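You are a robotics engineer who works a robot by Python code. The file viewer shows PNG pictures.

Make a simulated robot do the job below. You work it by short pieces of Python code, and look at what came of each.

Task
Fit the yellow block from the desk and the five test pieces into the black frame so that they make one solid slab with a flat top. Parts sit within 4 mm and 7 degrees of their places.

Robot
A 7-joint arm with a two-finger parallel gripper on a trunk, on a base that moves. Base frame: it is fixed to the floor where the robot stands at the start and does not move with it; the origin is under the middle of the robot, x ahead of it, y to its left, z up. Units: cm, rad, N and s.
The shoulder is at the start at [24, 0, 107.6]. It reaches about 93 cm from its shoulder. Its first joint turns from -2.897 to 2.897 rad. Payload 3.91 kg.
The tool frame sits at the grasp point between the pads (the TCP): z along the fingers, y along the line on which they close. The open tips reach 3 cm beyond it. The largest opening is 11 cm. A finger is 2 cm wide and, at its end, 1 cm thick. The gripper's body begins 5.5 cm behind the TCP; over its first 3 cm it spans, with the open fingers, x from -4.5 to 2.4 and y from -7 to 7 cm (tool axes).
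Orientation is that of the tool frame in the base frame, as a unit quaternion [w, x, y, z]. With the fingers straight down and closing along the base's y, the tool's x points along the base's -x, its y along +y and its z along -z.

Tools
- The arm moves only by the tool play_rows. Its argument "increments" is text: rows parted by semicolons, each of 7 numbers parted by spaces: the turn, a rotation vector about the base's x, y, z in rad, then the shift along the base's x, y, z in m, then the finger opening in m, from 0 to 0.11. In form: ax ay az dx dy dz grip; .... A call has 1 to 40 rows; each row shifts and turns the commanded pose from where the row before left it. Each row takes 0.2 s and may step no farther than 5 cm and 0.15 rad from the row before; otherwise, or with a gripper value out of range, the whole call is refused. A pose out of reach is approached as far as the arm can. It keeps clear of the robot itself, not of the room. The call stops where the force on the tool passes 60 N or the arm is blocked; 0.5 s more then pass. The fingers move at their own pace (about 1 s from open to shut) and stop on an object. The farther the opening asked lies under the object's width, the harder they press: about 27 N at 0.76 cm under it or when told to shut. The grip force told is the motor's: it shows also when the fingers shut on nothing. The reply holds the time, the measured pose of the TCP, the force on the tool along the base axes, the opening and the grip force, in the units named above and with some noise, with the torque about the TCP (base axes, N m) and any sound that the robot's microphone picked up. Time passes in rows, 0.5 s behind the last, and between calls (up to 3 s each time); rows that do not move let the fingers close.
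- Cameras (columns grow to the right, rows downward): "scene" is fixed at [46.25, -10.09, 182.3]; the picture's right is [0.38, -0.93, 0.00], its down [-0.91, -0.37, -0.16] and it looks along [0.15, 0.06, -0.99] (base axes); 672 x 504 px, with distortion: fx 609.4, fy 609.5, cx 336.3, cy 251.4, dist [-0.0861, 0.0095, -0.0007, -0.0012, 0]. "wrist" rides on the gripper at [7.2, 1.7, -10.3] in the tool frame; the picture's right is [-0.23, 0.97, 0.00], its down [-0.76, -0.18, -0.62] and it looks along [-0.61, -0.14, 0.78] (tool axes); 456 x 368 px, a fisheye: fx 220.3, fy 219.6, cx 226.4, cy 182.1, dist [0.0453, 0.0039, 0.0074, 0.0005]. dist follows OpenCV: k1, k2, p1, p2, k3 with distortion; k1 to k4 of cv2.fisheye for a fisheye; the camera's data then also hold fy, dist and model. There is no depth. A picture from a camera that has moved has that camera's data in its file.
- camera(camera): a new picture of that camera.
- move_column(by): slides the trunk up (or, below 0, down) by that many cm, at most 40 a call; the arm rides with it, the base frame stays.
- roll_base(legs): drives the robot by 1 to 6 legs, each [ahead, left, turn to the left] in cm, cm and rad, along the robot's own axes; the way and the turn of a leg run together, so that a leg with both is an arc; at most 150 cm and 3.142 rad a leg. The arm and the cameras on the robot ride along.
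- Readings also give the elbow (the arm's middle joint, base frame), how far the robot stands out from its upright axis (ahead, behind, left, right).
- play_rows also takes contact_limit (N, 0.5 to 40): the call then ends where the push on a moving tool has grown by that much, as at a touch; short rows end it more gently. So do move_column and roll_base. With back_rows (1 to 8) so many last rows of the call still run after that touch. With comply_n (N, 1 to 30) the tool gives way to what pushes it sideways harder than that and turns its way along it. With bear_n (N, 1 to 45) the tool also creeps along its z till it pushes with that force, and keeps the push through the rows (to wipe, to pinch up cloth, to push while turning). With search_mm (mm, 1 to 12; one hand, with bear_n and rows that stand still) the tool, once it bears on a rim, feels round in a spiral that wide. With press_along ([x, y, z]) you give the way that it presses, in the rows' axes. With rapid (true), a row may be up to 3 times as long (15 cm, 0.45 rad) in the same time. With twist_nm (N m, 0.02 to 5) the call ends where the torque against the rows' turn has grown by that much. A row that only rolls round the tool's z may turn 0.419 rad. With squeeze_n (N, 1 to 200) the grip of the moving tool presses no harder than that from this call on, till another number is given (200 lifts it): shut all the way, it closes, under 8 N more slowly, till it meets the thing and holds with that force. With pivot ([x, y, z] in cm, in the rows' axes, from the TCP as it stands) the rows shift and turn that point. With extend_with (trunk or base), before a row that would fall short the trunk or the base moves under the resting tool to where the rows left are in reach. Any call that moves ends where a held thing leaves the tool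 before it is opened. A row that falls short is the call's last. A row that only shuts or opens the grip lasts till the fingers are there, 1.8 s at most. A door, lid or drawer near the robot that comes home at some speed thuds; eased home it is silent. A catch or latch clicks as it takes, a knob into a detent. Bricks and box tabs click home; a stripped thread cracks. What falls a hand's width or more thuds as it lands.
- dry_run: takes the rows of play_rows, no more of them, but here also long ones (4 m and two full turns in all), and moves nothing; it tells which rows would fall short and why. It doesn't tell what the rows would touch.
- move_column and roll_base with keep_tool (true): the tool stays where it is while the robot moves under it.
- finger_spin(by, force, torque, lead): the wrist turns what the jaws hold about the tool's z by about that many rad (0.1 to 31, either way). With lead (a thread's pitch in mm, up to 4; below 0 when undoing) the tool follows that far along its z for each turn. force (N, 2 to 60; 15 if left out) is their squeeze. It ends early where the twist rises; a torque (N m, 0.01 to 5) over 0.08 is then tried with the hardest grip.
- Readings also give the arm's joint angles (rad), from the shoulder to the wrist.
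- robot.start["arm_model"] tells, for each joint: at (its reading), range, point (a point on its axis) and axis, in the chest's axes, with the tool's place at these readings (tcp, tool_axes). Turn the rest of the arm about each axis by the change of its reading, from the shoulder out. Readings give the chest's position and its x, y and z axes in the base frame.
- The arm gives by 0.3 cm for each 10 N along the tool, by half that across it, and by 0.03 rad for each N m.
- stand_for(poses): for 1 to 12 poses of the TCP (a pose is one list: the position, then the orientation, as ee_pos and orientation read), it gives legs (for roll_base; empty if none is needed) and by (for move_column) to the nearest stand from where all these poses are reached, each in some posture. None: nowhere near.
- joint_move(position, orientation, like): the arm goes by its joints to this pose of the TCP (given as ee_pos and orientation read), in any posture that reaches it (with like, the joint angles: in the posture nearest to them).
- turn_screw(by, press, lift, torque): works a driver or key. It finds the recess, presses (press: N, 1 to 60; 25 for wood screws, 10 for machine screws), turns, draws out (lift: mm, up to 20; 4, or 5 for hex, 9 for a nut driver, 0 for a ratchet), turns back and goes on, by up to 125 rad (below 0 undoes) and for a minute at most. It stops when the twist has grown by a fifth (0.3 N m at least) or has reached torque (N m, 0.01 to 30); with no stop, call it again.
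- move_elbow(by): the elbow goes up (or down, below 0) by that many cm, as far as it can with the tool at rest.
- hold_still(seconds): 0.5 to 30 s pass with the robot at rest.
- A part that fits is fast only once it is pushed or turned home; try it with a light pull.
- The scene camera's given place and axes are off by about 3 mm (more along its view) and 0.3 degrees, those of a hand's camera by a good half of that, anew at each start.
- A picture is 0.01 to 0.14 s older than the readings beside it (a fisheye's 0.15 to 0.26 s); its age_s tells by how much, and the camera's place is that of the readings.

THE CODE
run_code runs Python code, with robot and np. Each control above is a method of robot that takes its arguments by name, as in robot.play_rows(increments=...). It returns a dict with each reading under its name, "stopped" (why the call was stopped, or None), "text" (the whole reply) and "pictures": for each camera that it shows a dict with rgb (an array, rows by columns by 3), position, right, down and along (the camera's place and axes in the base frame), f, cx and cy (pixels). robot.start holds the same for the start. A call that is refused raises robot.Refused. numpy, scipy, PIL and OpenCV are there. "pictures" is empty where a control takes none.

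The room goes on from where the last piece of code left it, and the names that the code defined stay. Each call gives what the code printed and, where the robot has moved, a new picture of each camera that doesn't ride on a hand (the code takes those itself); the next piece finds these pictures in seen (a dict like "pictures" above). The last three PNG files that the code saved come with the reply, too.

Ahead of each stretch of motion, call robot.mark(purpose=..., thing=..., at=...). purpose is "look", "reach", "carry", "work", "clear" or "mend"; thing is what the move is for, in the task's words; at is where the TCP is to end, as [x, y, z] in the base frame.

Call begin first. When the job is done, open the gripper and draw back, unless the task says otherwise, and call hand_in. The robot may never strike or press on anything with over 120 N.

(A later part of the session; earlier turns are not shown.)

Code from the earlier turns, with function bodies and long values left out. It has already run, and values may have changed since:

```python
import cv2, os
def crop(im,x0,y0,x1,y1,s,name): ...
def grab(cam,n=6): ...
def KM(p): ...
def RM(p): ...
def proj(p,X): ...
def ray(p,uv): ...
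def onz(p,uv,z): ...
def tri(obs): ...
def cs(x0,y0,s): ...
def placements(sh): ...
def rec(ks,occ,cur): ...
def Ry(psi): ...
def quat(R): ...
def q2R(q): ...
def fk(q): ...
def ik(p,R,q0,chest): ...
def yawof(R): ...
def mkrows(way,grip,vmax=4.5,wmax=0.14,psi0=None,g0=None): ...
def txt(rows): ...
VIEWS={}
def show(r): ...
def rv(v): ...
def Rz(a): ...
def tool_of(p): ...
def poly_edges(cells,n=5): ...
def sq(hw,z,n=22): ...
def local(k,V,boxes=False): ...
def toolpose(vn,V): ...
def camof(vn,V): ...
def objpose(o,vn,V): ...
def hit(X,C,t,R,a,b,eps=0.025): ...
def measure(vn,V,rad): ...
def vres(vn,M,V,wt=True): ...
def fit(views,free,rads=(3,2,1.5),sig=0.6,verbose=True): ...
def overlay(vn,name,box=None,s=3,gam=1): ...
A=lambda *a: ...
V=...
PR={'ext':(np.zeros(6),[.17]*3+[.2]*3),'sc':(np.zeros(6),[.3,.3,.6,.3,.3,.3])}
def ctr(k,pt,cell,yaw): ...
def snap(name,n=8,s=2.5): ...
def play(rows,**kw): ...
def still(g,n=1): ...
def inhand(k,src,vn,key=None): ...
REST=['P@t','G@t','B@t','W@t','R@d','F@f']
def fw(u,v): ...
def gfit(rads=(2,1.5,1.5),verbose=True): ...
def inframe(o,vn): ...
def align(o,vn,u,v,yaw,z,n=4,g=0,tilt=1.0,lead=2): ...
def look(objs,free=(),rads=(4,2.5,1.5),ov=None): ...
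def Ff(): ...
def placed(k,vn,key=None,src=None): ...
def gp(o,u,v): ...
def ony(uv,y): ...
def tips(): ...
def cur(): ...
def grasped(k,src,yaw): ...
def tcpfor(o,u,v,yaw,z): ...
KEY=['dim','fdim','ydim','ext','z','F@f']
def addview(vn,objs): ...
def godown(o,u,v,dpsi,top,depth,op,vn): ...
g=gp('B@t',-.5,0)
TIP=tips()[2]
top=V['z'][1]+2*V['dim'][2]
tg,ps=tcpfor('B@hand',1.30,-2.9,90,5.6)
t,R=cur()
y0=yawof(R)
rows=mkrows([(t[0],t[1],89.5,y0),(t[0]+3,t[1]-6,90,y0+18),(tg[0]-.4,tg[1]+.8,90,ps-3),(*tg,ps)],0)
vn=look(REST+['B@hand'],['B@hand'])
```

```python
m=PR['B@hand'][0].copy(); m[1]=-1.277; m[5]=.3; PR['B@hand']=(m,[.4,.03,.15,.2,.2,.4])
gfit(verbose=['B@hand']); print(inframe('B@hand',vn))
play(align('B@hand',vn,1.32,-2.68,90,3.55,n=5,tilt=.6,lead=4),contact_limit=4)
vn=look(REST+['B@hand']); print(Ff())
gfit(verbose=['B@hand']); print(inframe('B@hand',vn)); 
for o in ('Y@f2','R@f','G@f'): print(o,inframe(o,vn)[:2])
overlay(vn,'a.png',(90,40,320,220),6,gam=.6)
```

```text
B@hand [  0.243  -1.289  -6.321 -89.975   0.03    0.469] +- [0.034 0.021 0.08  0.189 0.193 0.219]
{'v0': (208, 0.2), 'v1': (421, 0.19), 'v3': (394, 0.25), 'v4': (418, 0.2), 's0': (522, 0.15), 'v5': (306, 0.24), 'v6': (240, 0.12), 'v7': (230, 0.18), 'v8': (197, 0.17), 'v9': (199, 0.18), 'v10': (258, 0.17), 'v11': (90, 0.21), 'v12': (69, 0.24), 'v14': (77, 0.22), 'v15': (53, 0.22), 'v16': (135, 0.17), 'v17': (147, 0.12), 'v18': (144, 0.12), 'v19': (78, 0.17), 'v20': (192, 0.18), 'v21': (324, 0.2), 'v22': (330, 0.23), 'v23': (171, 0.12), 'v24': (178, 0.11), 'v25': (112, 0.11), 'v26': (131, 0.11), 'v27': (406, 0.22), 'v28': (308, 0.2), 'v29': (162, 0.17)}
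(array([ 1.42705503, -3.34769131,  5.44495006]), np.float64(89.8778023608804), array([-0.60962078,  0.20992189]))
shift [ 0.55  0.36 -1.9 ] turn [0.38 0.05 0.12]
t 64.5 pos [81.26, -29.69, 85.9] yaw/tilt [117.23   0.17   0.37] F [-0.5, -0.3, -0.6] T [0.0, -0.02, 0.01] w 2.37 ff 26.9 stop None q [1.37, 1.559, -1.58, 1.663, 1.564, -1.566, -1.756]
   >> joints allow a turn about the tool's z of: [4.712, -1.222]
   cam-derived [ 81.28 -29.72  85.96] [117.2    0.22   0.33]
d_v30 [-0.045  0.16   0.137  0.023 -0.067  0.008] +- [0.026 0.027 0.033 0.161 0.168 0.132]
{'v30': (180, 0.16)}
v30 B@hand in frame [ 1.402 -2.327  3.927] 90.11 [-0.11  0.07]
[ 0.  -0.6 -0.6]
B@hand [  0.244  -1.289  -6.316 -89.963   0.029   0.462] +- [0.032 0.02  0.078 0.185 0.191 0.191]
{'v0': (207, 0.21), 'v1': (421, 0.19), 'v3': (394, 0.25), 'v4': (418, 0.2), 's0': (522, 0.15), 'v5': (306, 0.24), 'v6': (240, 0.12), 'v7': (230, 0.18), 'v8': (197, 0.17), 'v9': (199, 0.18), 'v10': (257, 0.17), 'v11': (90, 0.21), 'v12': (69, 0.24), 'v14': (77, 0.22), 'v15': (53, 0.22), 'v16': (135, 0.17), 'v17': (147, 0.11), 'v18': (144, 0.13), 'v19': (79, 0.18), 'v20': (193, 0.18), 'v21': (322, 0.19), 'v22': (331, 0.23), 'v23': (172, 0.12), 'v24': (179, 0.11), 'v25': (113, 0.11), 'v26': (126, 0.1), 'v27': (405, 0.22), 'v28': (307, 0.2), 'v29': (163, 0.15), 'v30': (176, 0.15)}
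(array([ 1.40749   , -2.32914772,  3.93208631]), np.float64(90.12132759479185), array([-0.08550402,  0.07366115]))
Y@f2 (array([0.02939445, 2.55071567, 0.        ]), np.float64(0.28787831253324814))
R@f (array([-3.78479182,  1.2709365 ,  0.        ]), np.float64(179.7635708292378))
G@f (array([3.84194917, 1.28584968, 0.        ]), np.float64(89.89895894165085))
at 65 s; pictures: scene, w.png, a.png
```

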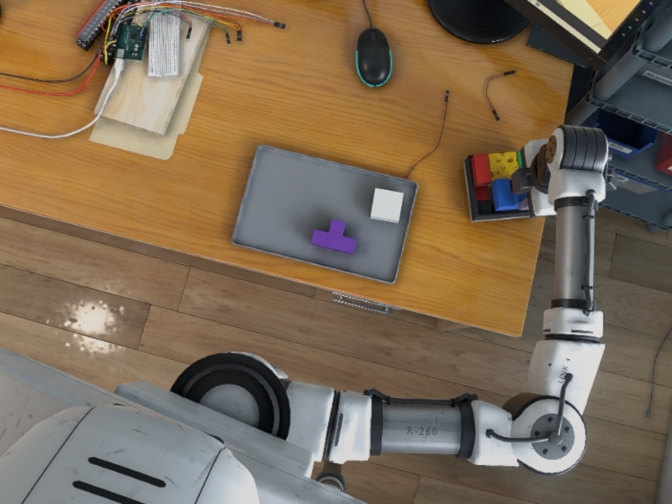

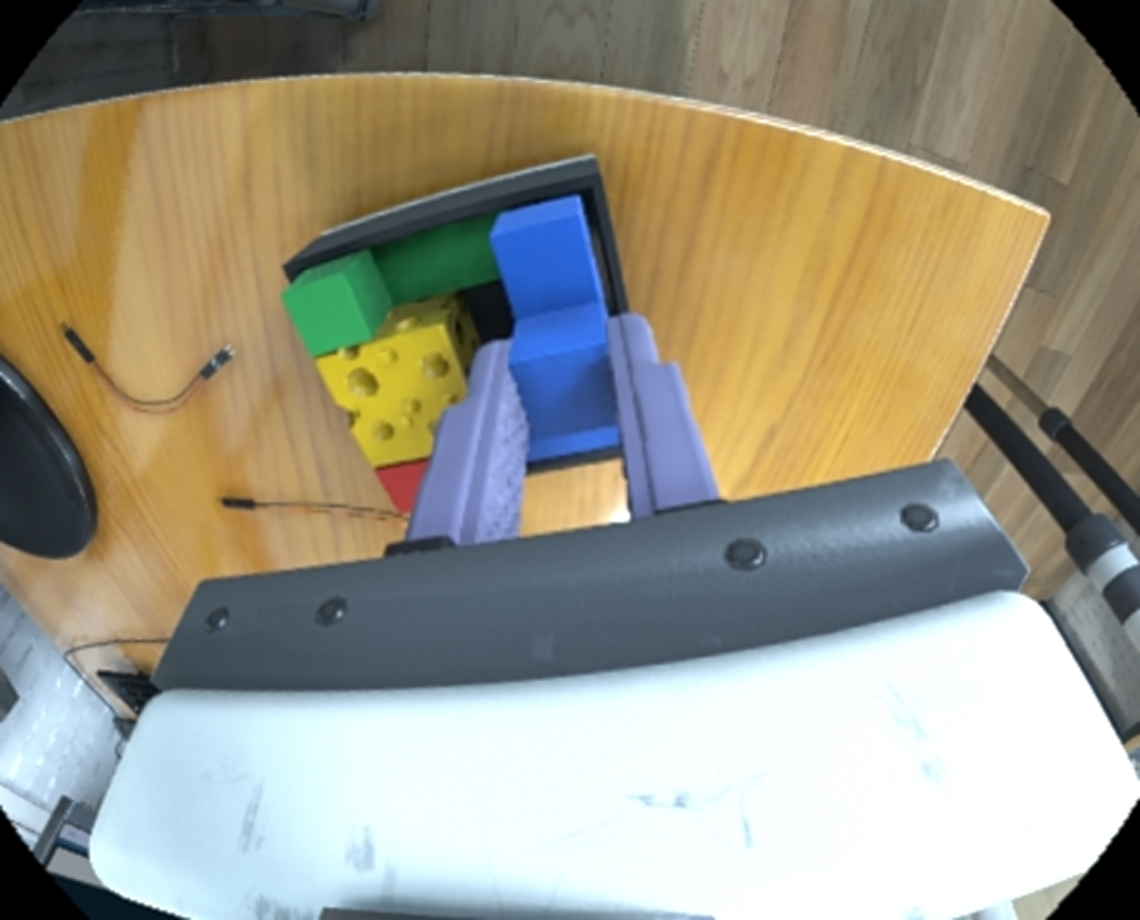

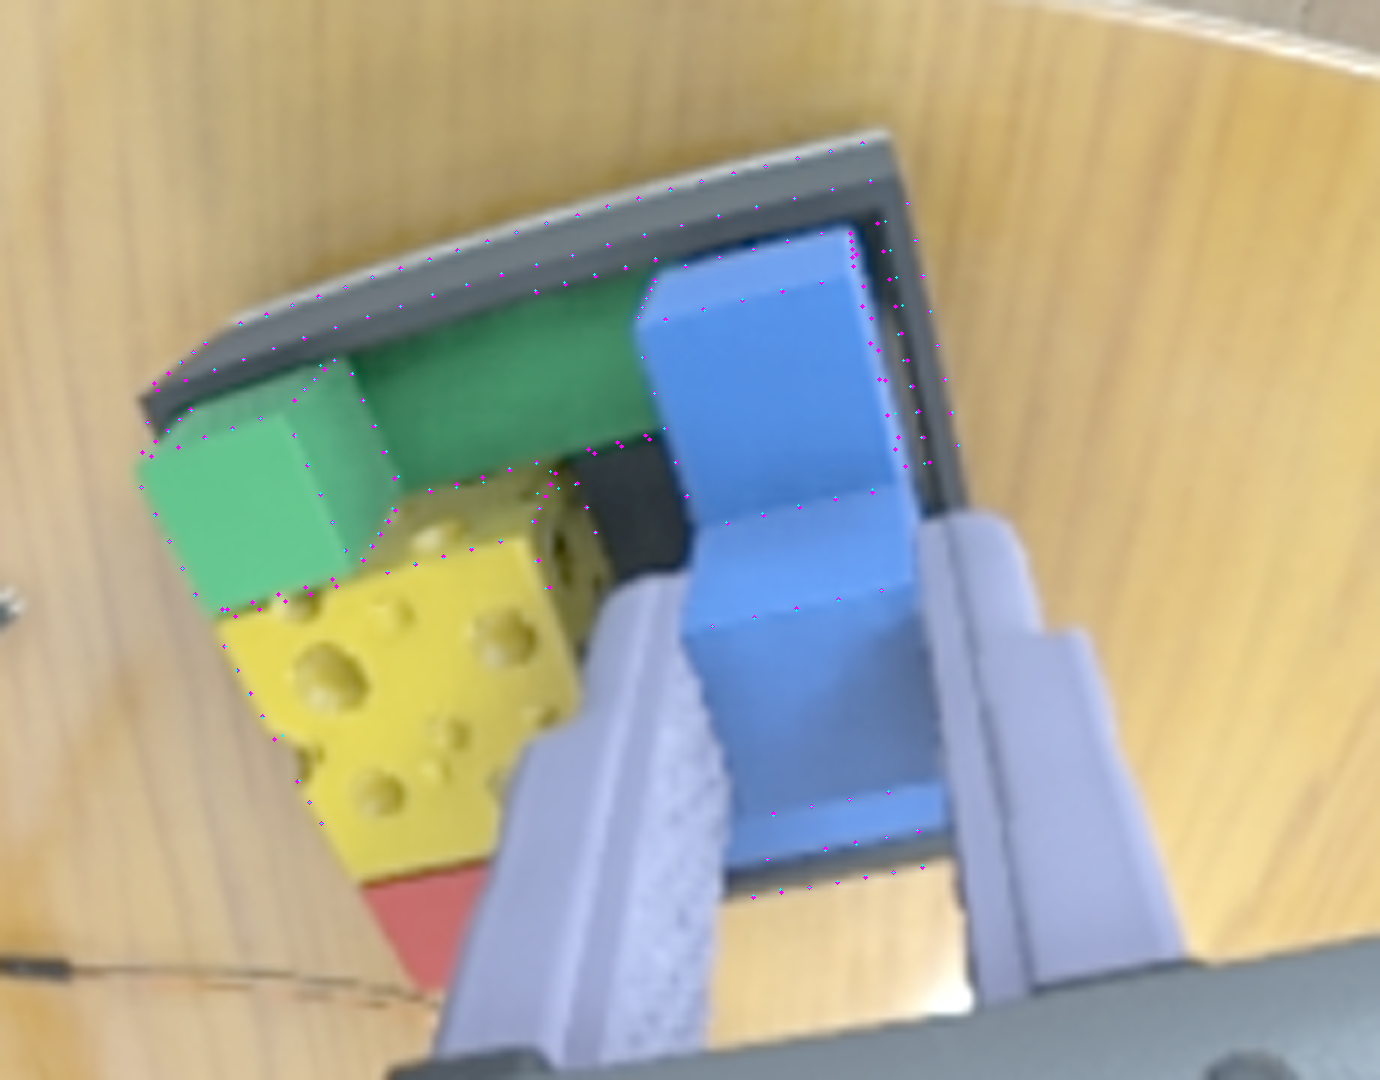

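```python
play(align('B@hand',vn,1.32,-2.54,90.05,2.85,n=4,tilt=0,lead=2),contact_limit=4)
vn=look(REST+['B@hand']); print(Ff())
```

```text
shift [-0.23 -0.02 -1.08] turn [ 0.   -0.   -0.07]
t 65.7 pos [80.95, -29.56, 84.94] yaw/tilt [117.17   0.08   0.32] F [0.7, 1.0, -1.1] T [0.04, -0.04, -0.05] w 2.37 ff 27.1 stop None q [1.379, 1.541, -1.593, 1.674, 1.546, -1.553, -1.752]
   >> joints allow a turn about the tool's z of: [4.712, -1.222]
   cam-derived [ 80.97 -29.61  84.97] [117.15   0.1    0.34]
d_v31 [ 0.025  0.03  -0.068  0.06  -0.051 -0.009] +- [0.022 0.024 0.028 0.154 0.159 0.124]
{'v31': (176, 0.14)}
v31 B@hand in frame [ 1.302 -2.539  2.716] 90.06 [-0.06 -0.1 ]
[-0.6  1.1 -1.1]
at 66 s; pictures: scene, w.png
```

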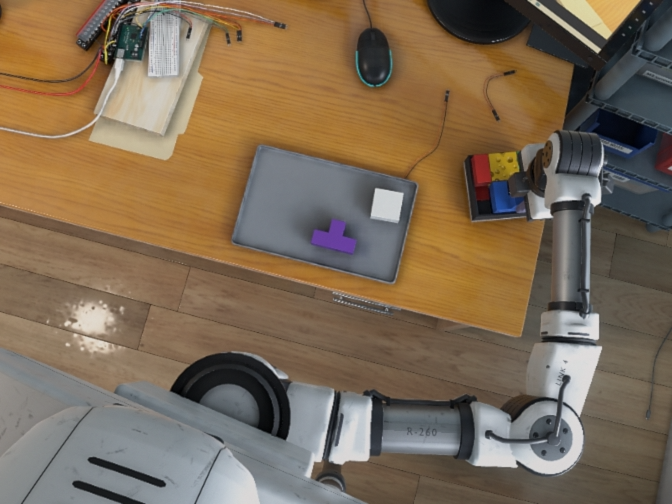

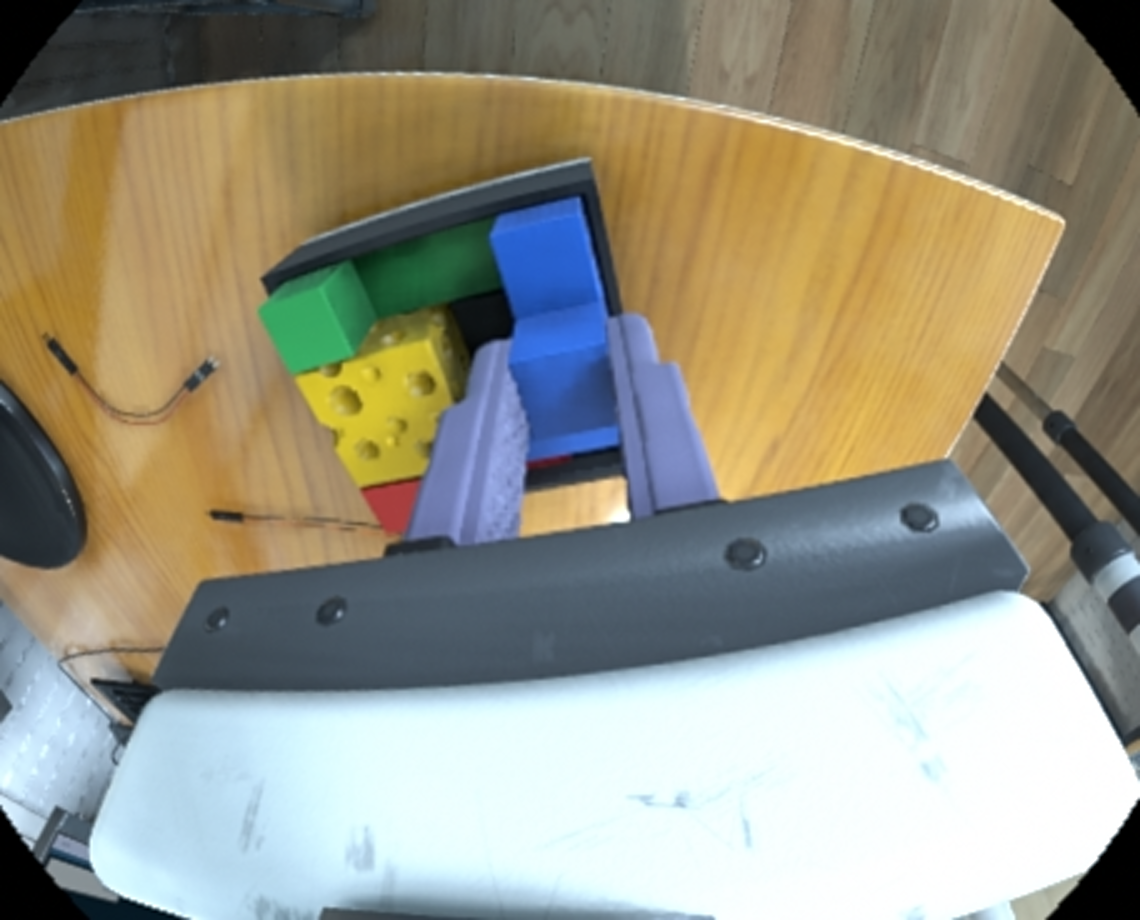

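```python
play(align('B@hand',vn,1.31,-2.56,90.06,-0.2,n=7,tilt=0,lead=1),contact_limit=5)
vn=look(REST+['B@hand']); print(Ff())
```

```text
shift [-0.01 -0.02 -2.92] turn [0. 0. 0.]
t 68.0 pos [80.99, -29.59, 82.29] yaw/tilt [117.17   0.17   0.37] F [-0.4, 1.6, 0.9] T [0.01, 0.03, -0.02] w 2.36 ff 27.0 stop stopped in row 7: the force on the tool changed by as much as was asked; the commanded pose now lies on the row's line, as far along as the tool got q [1.372, 1.51, -1.635, 1.663, 1.51, -1.515, -1.754]
   >> joints allow a turn about the tool's z of: [4.887, -1.222]
   >> stopped in row 7: the force on the tool changed by as much as was asked; the commanded pose now lies on the row's line, as far along as the tool got
   cam-derived [ 81.06 -29.59  82.3 ] [117.16   0.16   0.33]
d_v32 [-0.042  0.033 -0.108  0.087  0.071 -0.019] +- [0.017 0.022 0.034 0.164 0.174 0.126]
{'v32': (125, 0.15)}
v32 B@hand in frame [ 1.284 -2.456 -0.025] 90.07 [-0.03  0.06]
[-1.6  0.4  0.9]
at 68 s; pictures: scene, w.png
```

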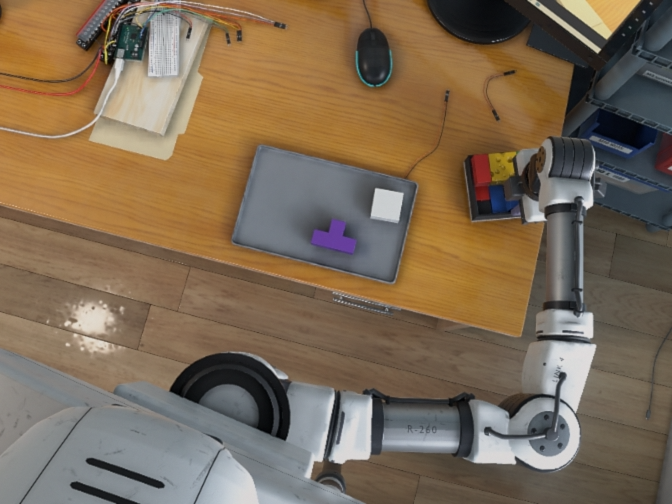

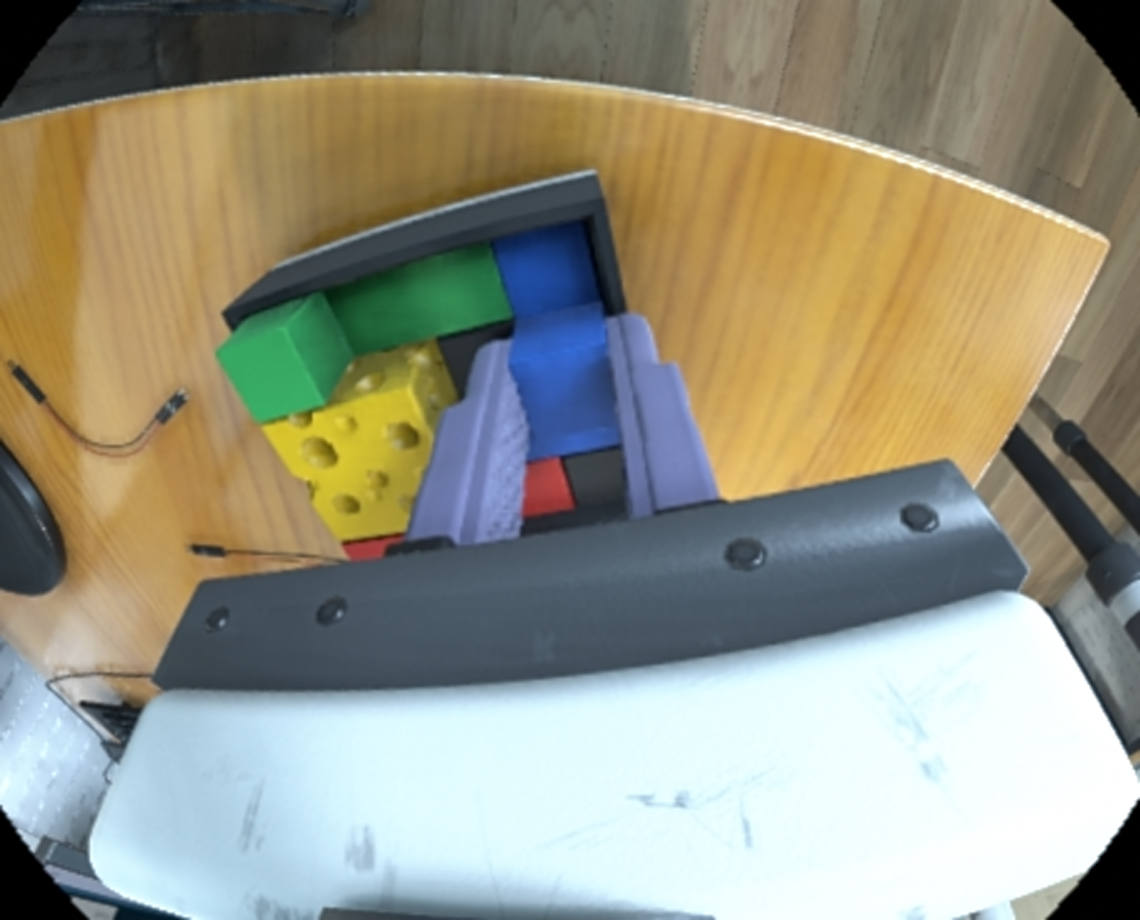

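```python
REST.append(placed('B',vn))
t,_=cur()
robot.mark(purpose='clear',thing='blue test piece',at=[round(t[0],1),round(t[1],1),round(t[2]+4,1)])
play(still(3.5)+[[0,0,0,0,0,d/100,.035] for d in (1,1.8,1.2)])
vn=look(REST,['B@f']); os.replace('w.png','a.png'); print(inframe('B@f',vn))
g=gp('P@t',0,0); ps=V['P@t'][2]; TIP=tips()[2]; top=V['z'][1]+V['dim'][2]
robot.mark(purpose='reach',thing='purple test piece',at=[*g.round(2).tolist(),round(top-1.25+TIP,2)])
rows=mkrows([(g[0]+4,g[1]-6,88,ps+40),(*g,top+TIP+1.5,ps)],7.4)
print(robot.dry_run(increments=txt(rows))['text'],len(rows))
play(rows); vn=look(REST); overlay(vn,'w.png',None,3)
```

```text
t 69.7 pos [80.84, -29.51, 86.45] yaw/tilt [117.17   0.17   0.37] F [0.3, -0.4, 0.8] T [0.04, -0.01, -0.01] w 3.45 ff 0.1 stop None q [1.379, 1.552, -1.571, 1.676, 1.559, -1.576, -1.751]
   >> joints allow a turn about the tool's z of: [4.712, -1.222]
   cam-derived [ 80.88 -29.64  86.4 ] [117.17   0.18   0.32]
d_v33 [ 0.093  0.161 -0.125  0.107 -0.051 -0.131] +- [0.025 0.028 0.027 0.155 0.156 0.135]
B@f [ 82.091 -28.702  27.927] +- [0.022 0.026 0.59 ]
{'v33': (192, 0.16)}
(array([ 1.26400226, -2.46235765,  0.        ]), np.float64(90.82743560487148), array([0., 0.]))
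every row is in reach 28
t 75.7 pos [64.46, -2.3, 82.15] yaw/tilt [-82.13   0.    -0.  ] F [-0.3, -0.9, -0.3] T [-0.02, -0.02, 0.01] w 7.35 ff 0.0 stop None q [1.267, 1.421, -1.7, 2.492, 1.377, -1.614, 2.662]
   >> joints allow a turn about the tool's z of: [0.349, -5.585]
   cam-derived [64.56 -2.24 82.16] [-82.14  -0.01  -0.04]
d_v34 [-0.11  -0.038  0.067  0.054  0.097  0.038] +- [0.02  0.023 0.045 0.188 0.187 0.146]
{'v34': (88, 0.23)}
at 76 s; pictures: scene, a.png, w.png
```

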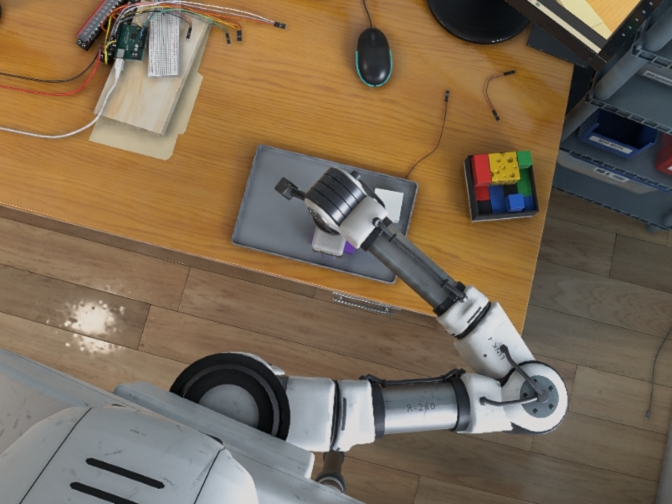

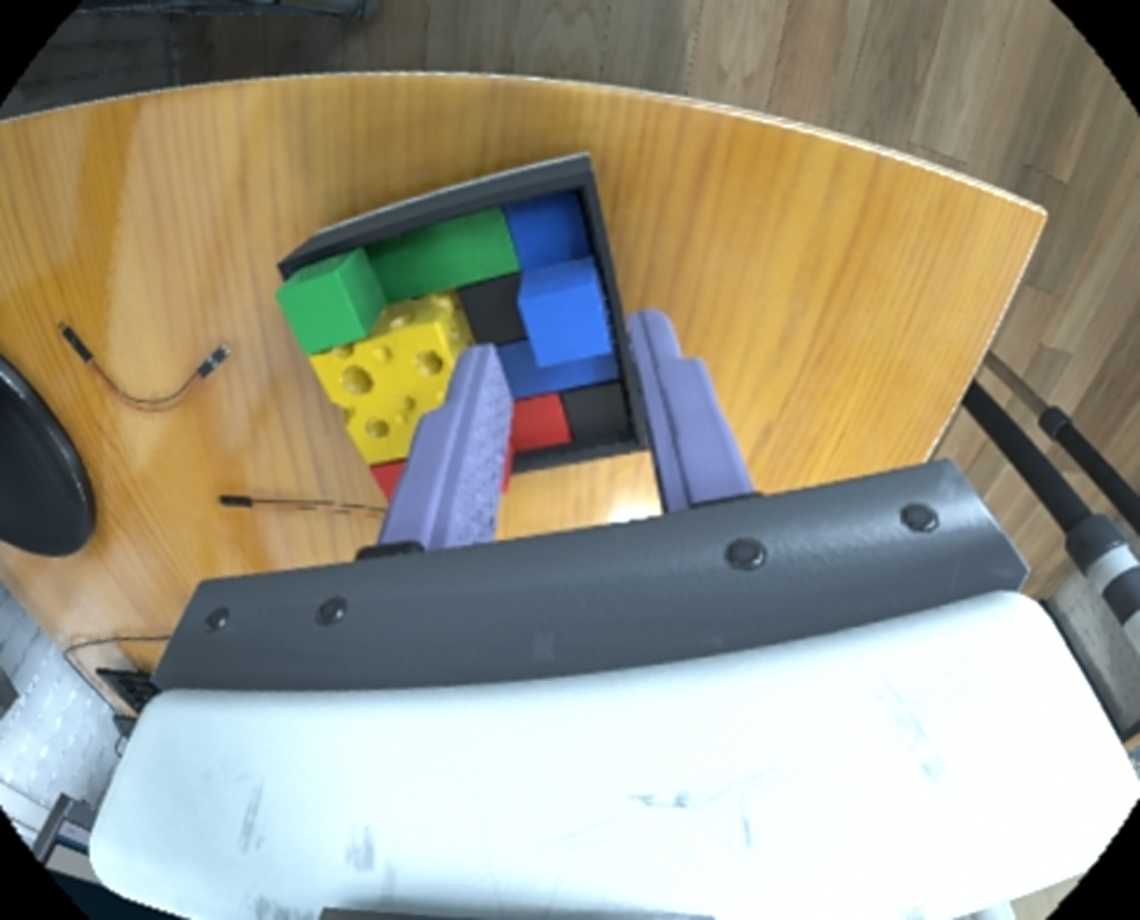

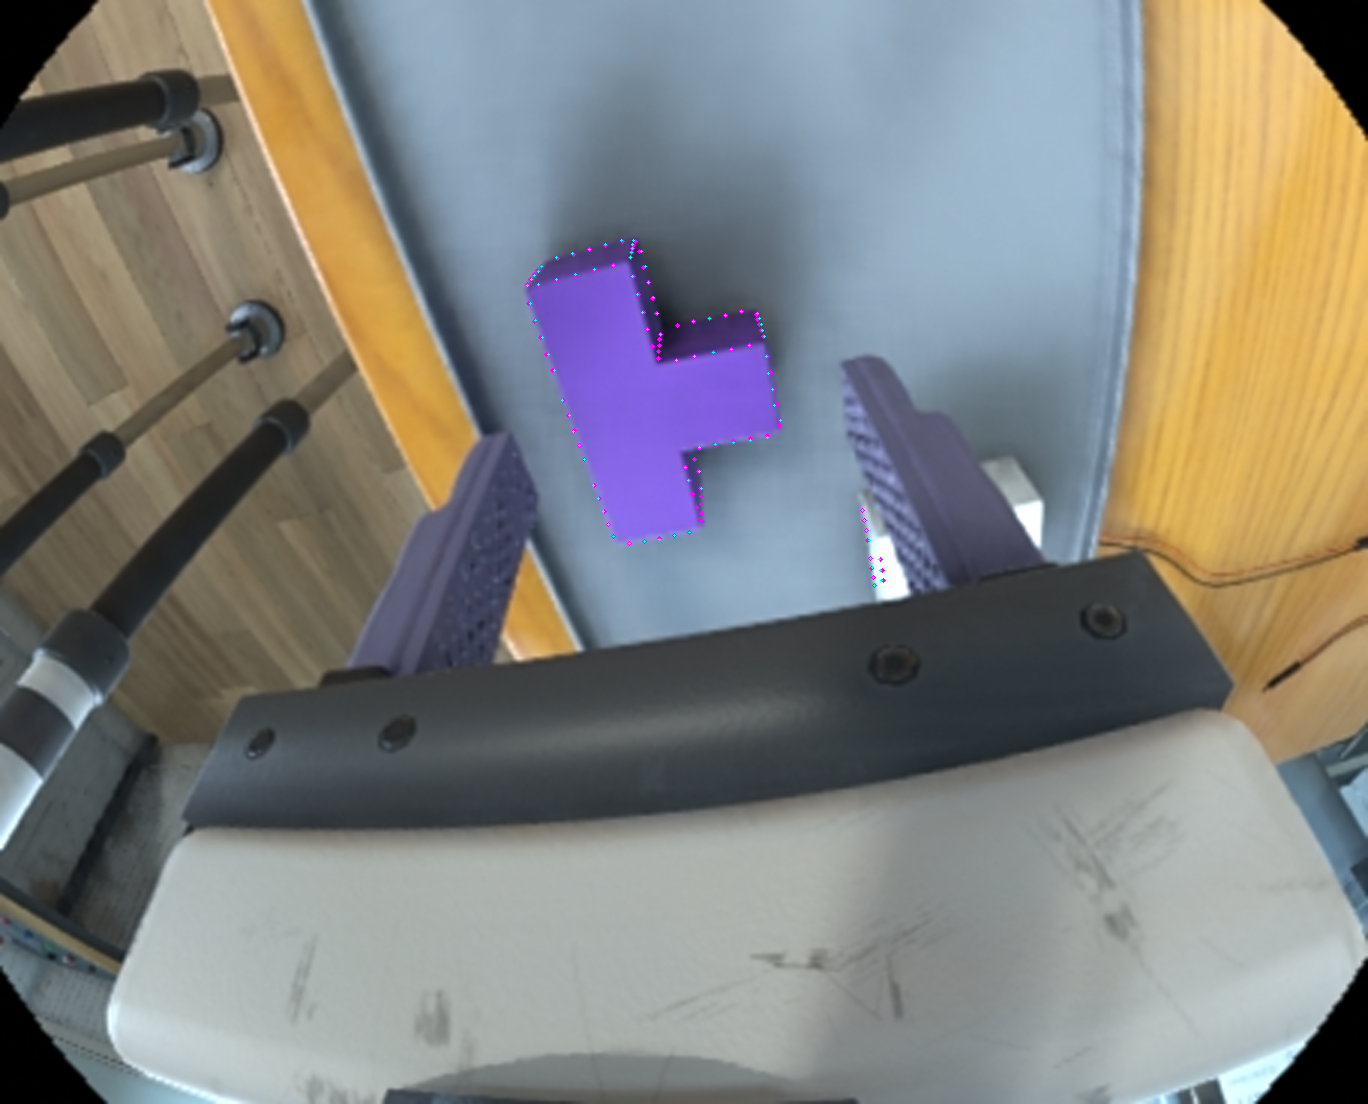

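```python
gfit(verbose=['P@t','z','dim'])
godown('P@t',-.04,0,0,V['z'][1]+V['dim'][2],1.25,7.4,vn)
REST.remove('P@t'); vn=grasped('P','P@t',0); print('depth',V['dim'][2]+V['P@hand'][2]+tips()[2])
```

```text
dim [2.551 0.049 2.474] +- [0.004 0.003 0.006]
z [75.217 75.692 75.909] +- [0.083 0.08  0.08 ]
P@t [ 64.338  -2.318 -82.187] +- [0.032 0.032 0.124]
{'v0': (208, 0.21), 'v1': (421, 0.19), 'v3': (394, 0.25), 'v4': (418, 0.2), 's0': (520, 0.15), 'v5': (306, 0.24), 'v6': (241, 0.12), 'v7': (230, 0.18), 'v8': (198, 0.16), 'v9': (197, 0.18), 'v10': (256, 0.17), 'v11': (90, 0.2), 'v12': (70, 0.26), 'v14': (77, 0.21), 'v15': (53, 0.22), 'v16': (135, 0.16), 'v17': (148, 0.12), 'v18': (144, 0.13), 'v19': (79, 0.17), 'v20': (193, 0.18), 'v21': (322, 0.19), 'v22': (328, 0.23), 'v23': (172, 0.13), 'v24': (180, 0.11), 'v25': (113, 0.1), 'v26': (126, 0.11), 'v27': (414, 0.22), 'v28': (308, 0.2), 'v29': (163, 0.16), 'v30': (170, 0.15), 'v31': (176, 0.13), 'v32': (126, 0.14), 'v33': (182, 0.14), 'v34': (88, 0.22)}
d [-0.23  0.01 -2.66] -0.09
t 77.8 pos [64.29, -2.12, 79.45] yaw/tilt [-81.97   0.    -0.  ] F [-1.0, -0.8, -0.6] T [0.01, 0.0, -0.02] w 4.92 ff 26.6 stop None q [1.271, 1.405, -1.791, 2.482, 1.297, -1.571, 2.658]
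   >> joints allow a turn about the tool's z of: [0.349, -5.76]
   cam-derived [64.32 -2.17 79.41] [-82.02  -0.01  -0.01]
d_v35 [-0.031  0.054  0.038  0.012  0.011  0.049] +- [0.091 0.097 0.12  0.2   0.2   0.316]
P@hand [ 0.258 -0.009 -3.85  -0.2    0.437 -0.028] +- [0.028 0.019 0.046 0.216 0.391 0.355]
{'v35': (70, 0.18)}
depth 1.2843623400705346
at 78 s; pictures: scene, w.png, a.png
```

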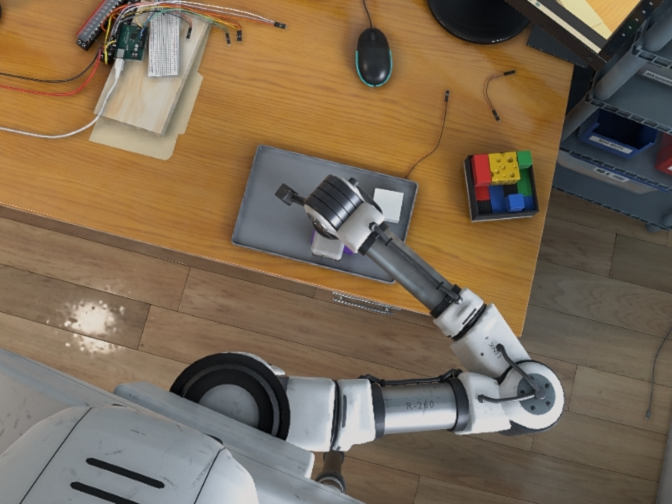

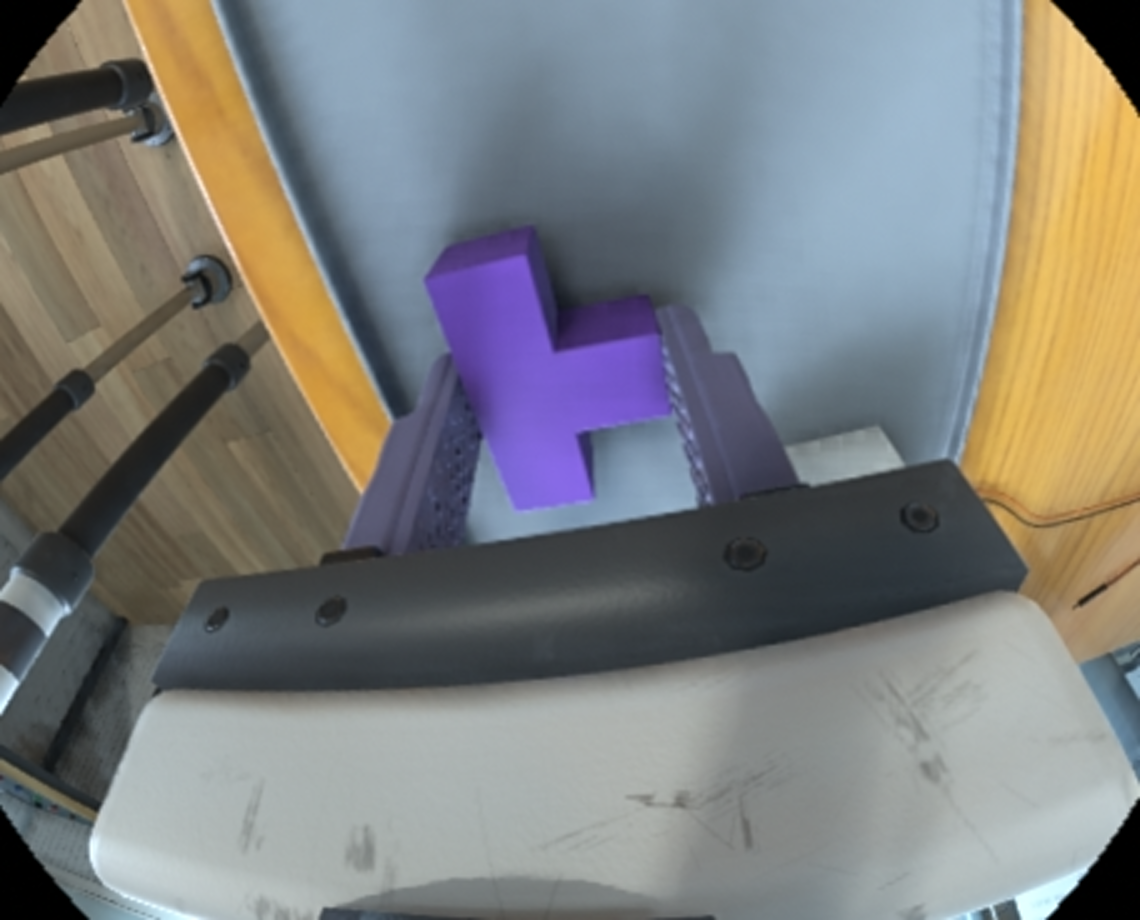

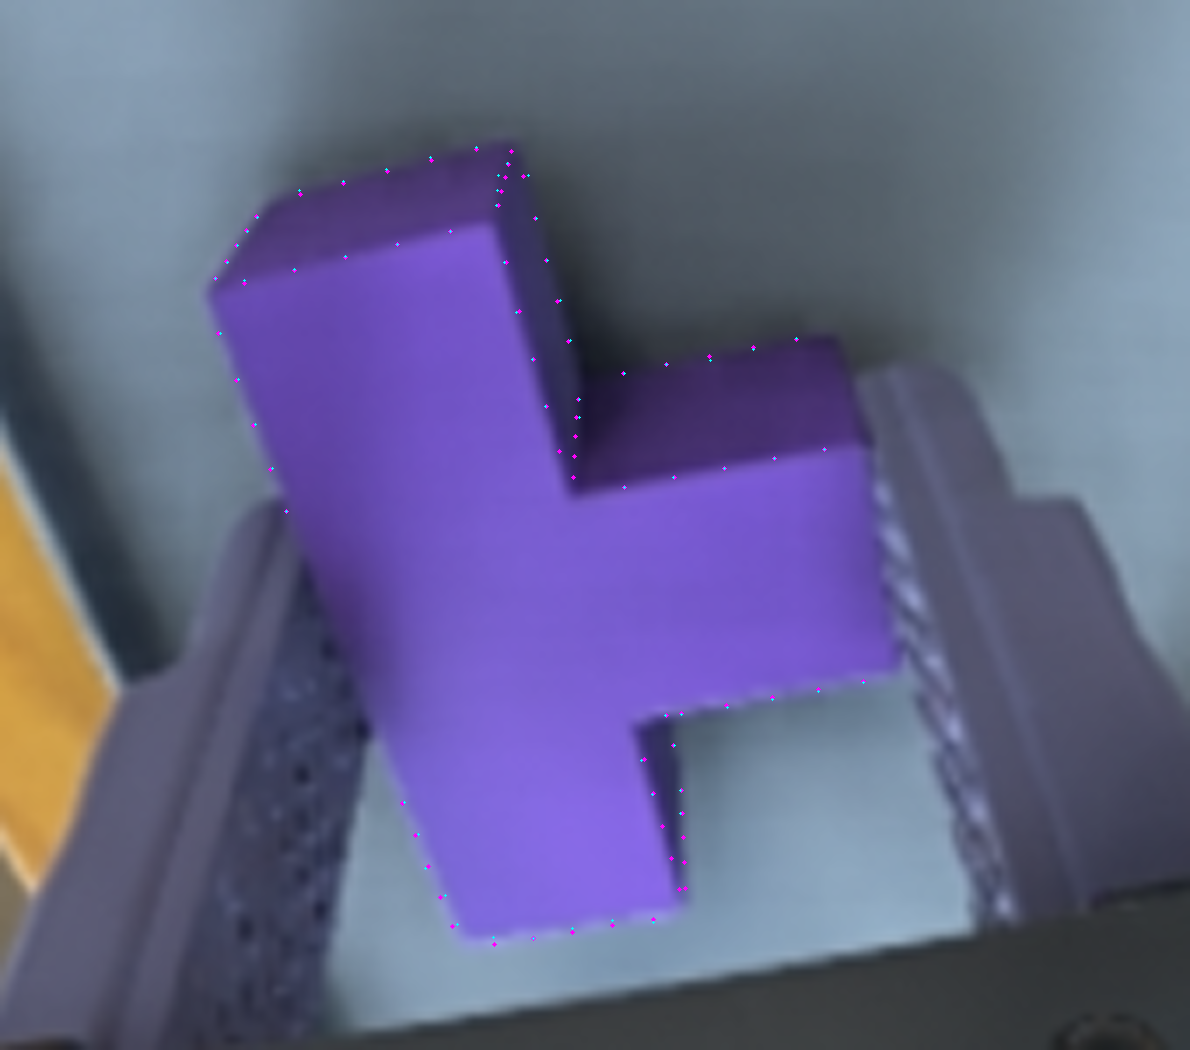

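```python
m=PR['P@hand'][0].copy(); m[1]=0; PR['P@hand']=(m,[.4,.03,.15,.25,.25,.4])
tg,ps=tcpfor('P@hand',2.68,-1.23,90,6.6); print(tg,ps)
robot.mark(purpose='carry',thing='purple test piece',at=tcpfor('P@hand',2.6,-1.23,90,2.48)[0].round(2).tolist())
t,R=cur(); y0=yawof(R)
rows=mkrows([(t[0]+.3,t[1],87,y0),(t[0]+4,t[1]-5,88,y0+20),(tg[0]-.5,tg[1]+.7,88.3,ps-3),(*tg,ps)],0)
print(robot.dry_run(increments=txt(rows))['text'],len(rows))
play(rows)
def renew(old,new):
    V[new]=V[old].copy(); PR[new]=(V[old].copy(),[.1,.1,.7]); REST[REST.index(old)]=new
renew('Y@f2','Y@f3')
for k in ('v31','v32','v33'): addview(k,[('Y@f3' if o=='Y@f2' else o) for o in VIEWS[k]['objs']])
vn=look(REST+['P@hand'],['P@hand'])
def rep(h=None):
    fit(list(VIEWS),list(V),rads=(2,1.5),verbose=False)
    for o in [o for o in REST if '@f' in o and o[0]!='F']+([h] if h else []):
        a,b,c=inframe(o,vn); print(o,a.round(3),round(b,2),c.round(2))
rep('P@hand')
overlay(vn,'a.png',(130,50,360,230),6,gam=.6)
```

```text
[ 83.5876541  -29.51657566  86.35874783] 27.28111544238979
every row is in reach 17
t 81.7 pos [83.56, -29.61, 86.59] yaw/tilt [27.43  0.17 -0.28] F [-1.1, 0.2, 0.4] T [-0.02, -0.01, -0.01] w 4.92 ff 26.6 stop None q [1.306, 1.524, -1.539, 1.583, 1.522, -1.607, -0.204]
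   >> joints allow a turn about the tool's z of: [3.316, -2.793]
   cam-derived [ 83.59 -29.61  86.48] [27.39  0.17 -0.23]
d_v36 [-0.082  0.03  -0.017 -0.024  0.024 -0.391] +- [0.023 0.016 0.037 0.104 0.143 0.046]
P@hand [ 0.227  0.001 -3.836 -0.103  0.172  0.469] +- [0.022 0.014 0.038 0.155 0.227 0.287]
{'v36': (249, 0.17)}
v36 P@hand in frame [ 2.716 -1.351  6.609] 89.77 [0.09 0.74]
Y@f3 [0.042 2.553 0.   ] 0.41 [0. 0.]
R@f [-3.789  1.268  0.   ] 179.89 [0. 0.]
G@f [3.85  1.301 0.   ] 90.11 [0. 0.]
B@f [ 1.298 -2.467  0.   ] 90.59 [0. 0.]
P@hand [ 2.731 -1.339  6.587] 89.73 [0.24 0.69]
at 82 s; pictures: scene, w.png, a.png
```

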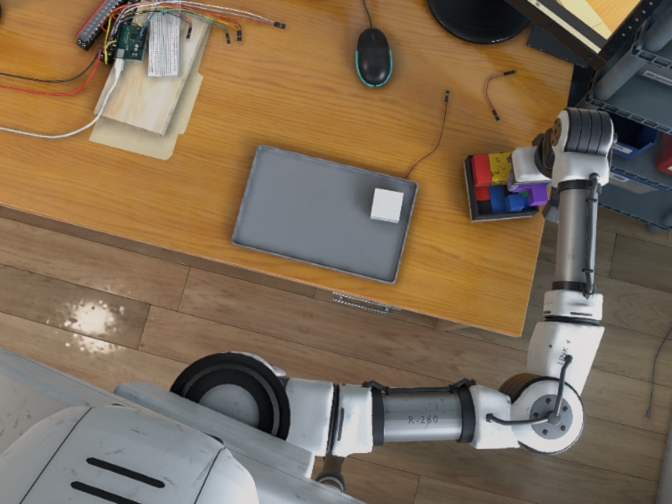

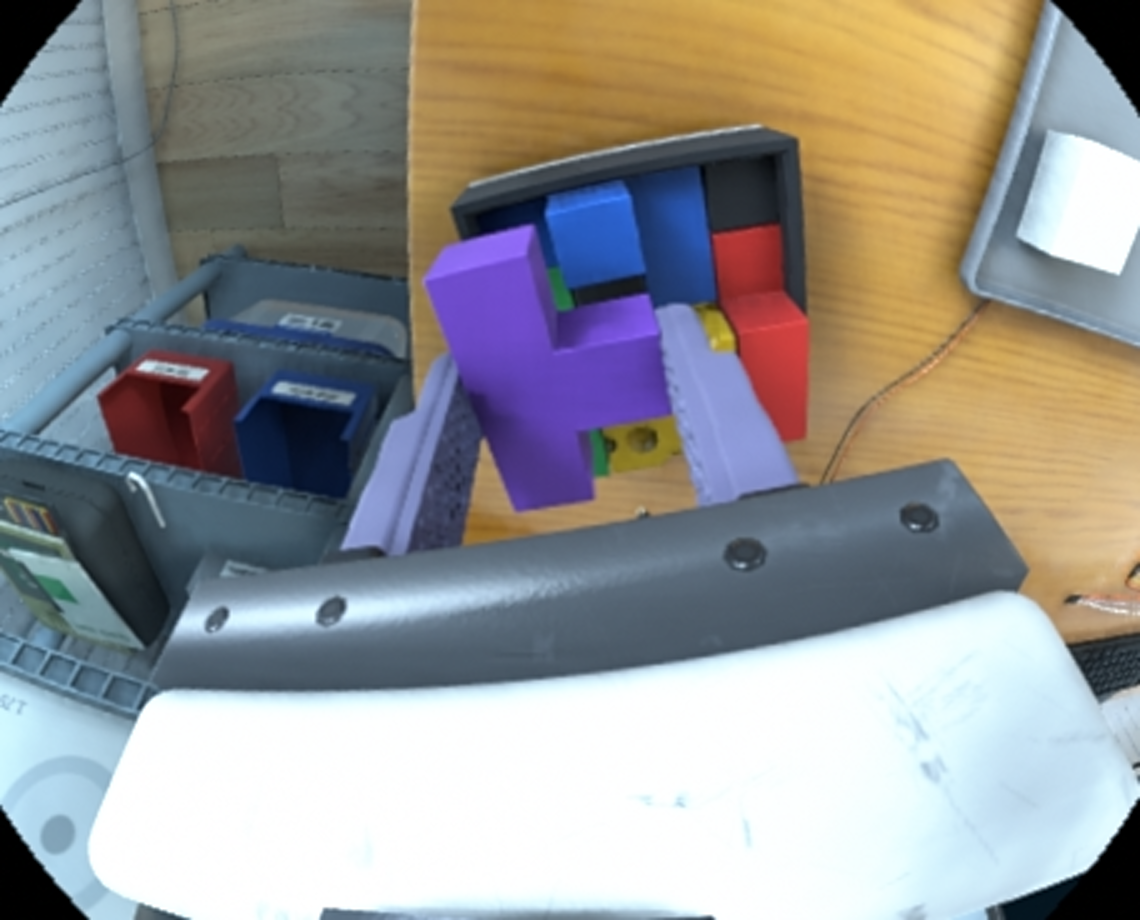

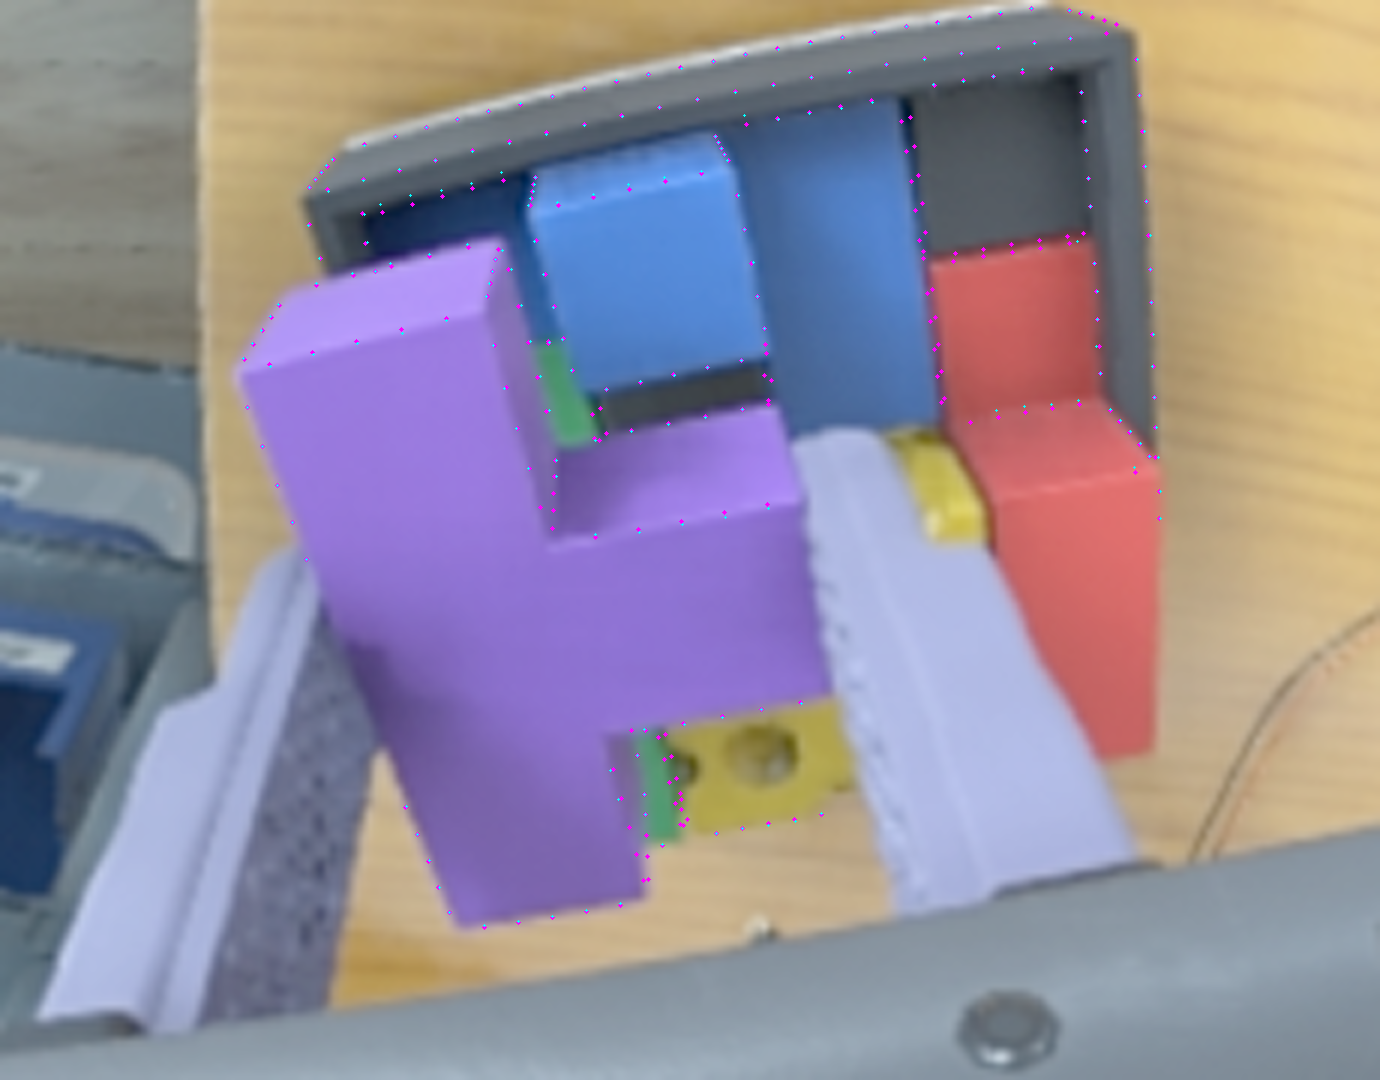

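```python
play(align('P@hand',vn,2.68,-1.24,90,5.25,n=4,tilt=.4,lead=2),contact_limit=4)
vn=look(REST+['P@hand']); print(Ff()); rep('P@hand')
```

```text
shift [ 0.05  0.09 -1.34] turn [ 0.04 -0.29  0.27]
t 82.9 pos [83.53, -29.58, 85.15] yaw/tilt [27.41 -0.36 -0.03] F [0.2, 0.3, -0.3] T [0.0, 0.05, -0.01] w 4.92 ff 27.1 stop None q [1.309, 1.501, -1.552, 1.587, 1.499, -1.587, -0.204]
   >> joints allow a turn about the tool's z of: [3.316, -2.793]
   cam-derived [ 83.64 -29.54  85.17] [27.37 -0.35  0.02]
d_v37 [-0.124 -0.03  -0.047 -0.017 -0.004 -0.009] +- [0.019 0.014 0.033 0.106 0.138 0.046]
{'v37': (231, 0.16)}
v37 P@hand in frame [ 2.713 -1.205  5.358] 90.08 [0.18 0.09]
[-0.2  0.3 -0.3]
Y@f3 [0.04  2.552 0.   ] 0.42 [0. 0.]
R@f [-3.788  1.264  0.   ] 179.96 [0. 0.]
G@f [3.851 1.299 0.   ] 90.15 [0. 0.]
B@f [ 1.306 -2.473  0.   ] 90.38 [0. 0.]
P@hand [ 2.707 -1.216  5.363] 90.05 [0.3  0.29]
at 83 s; pictures: scene, w.png
```

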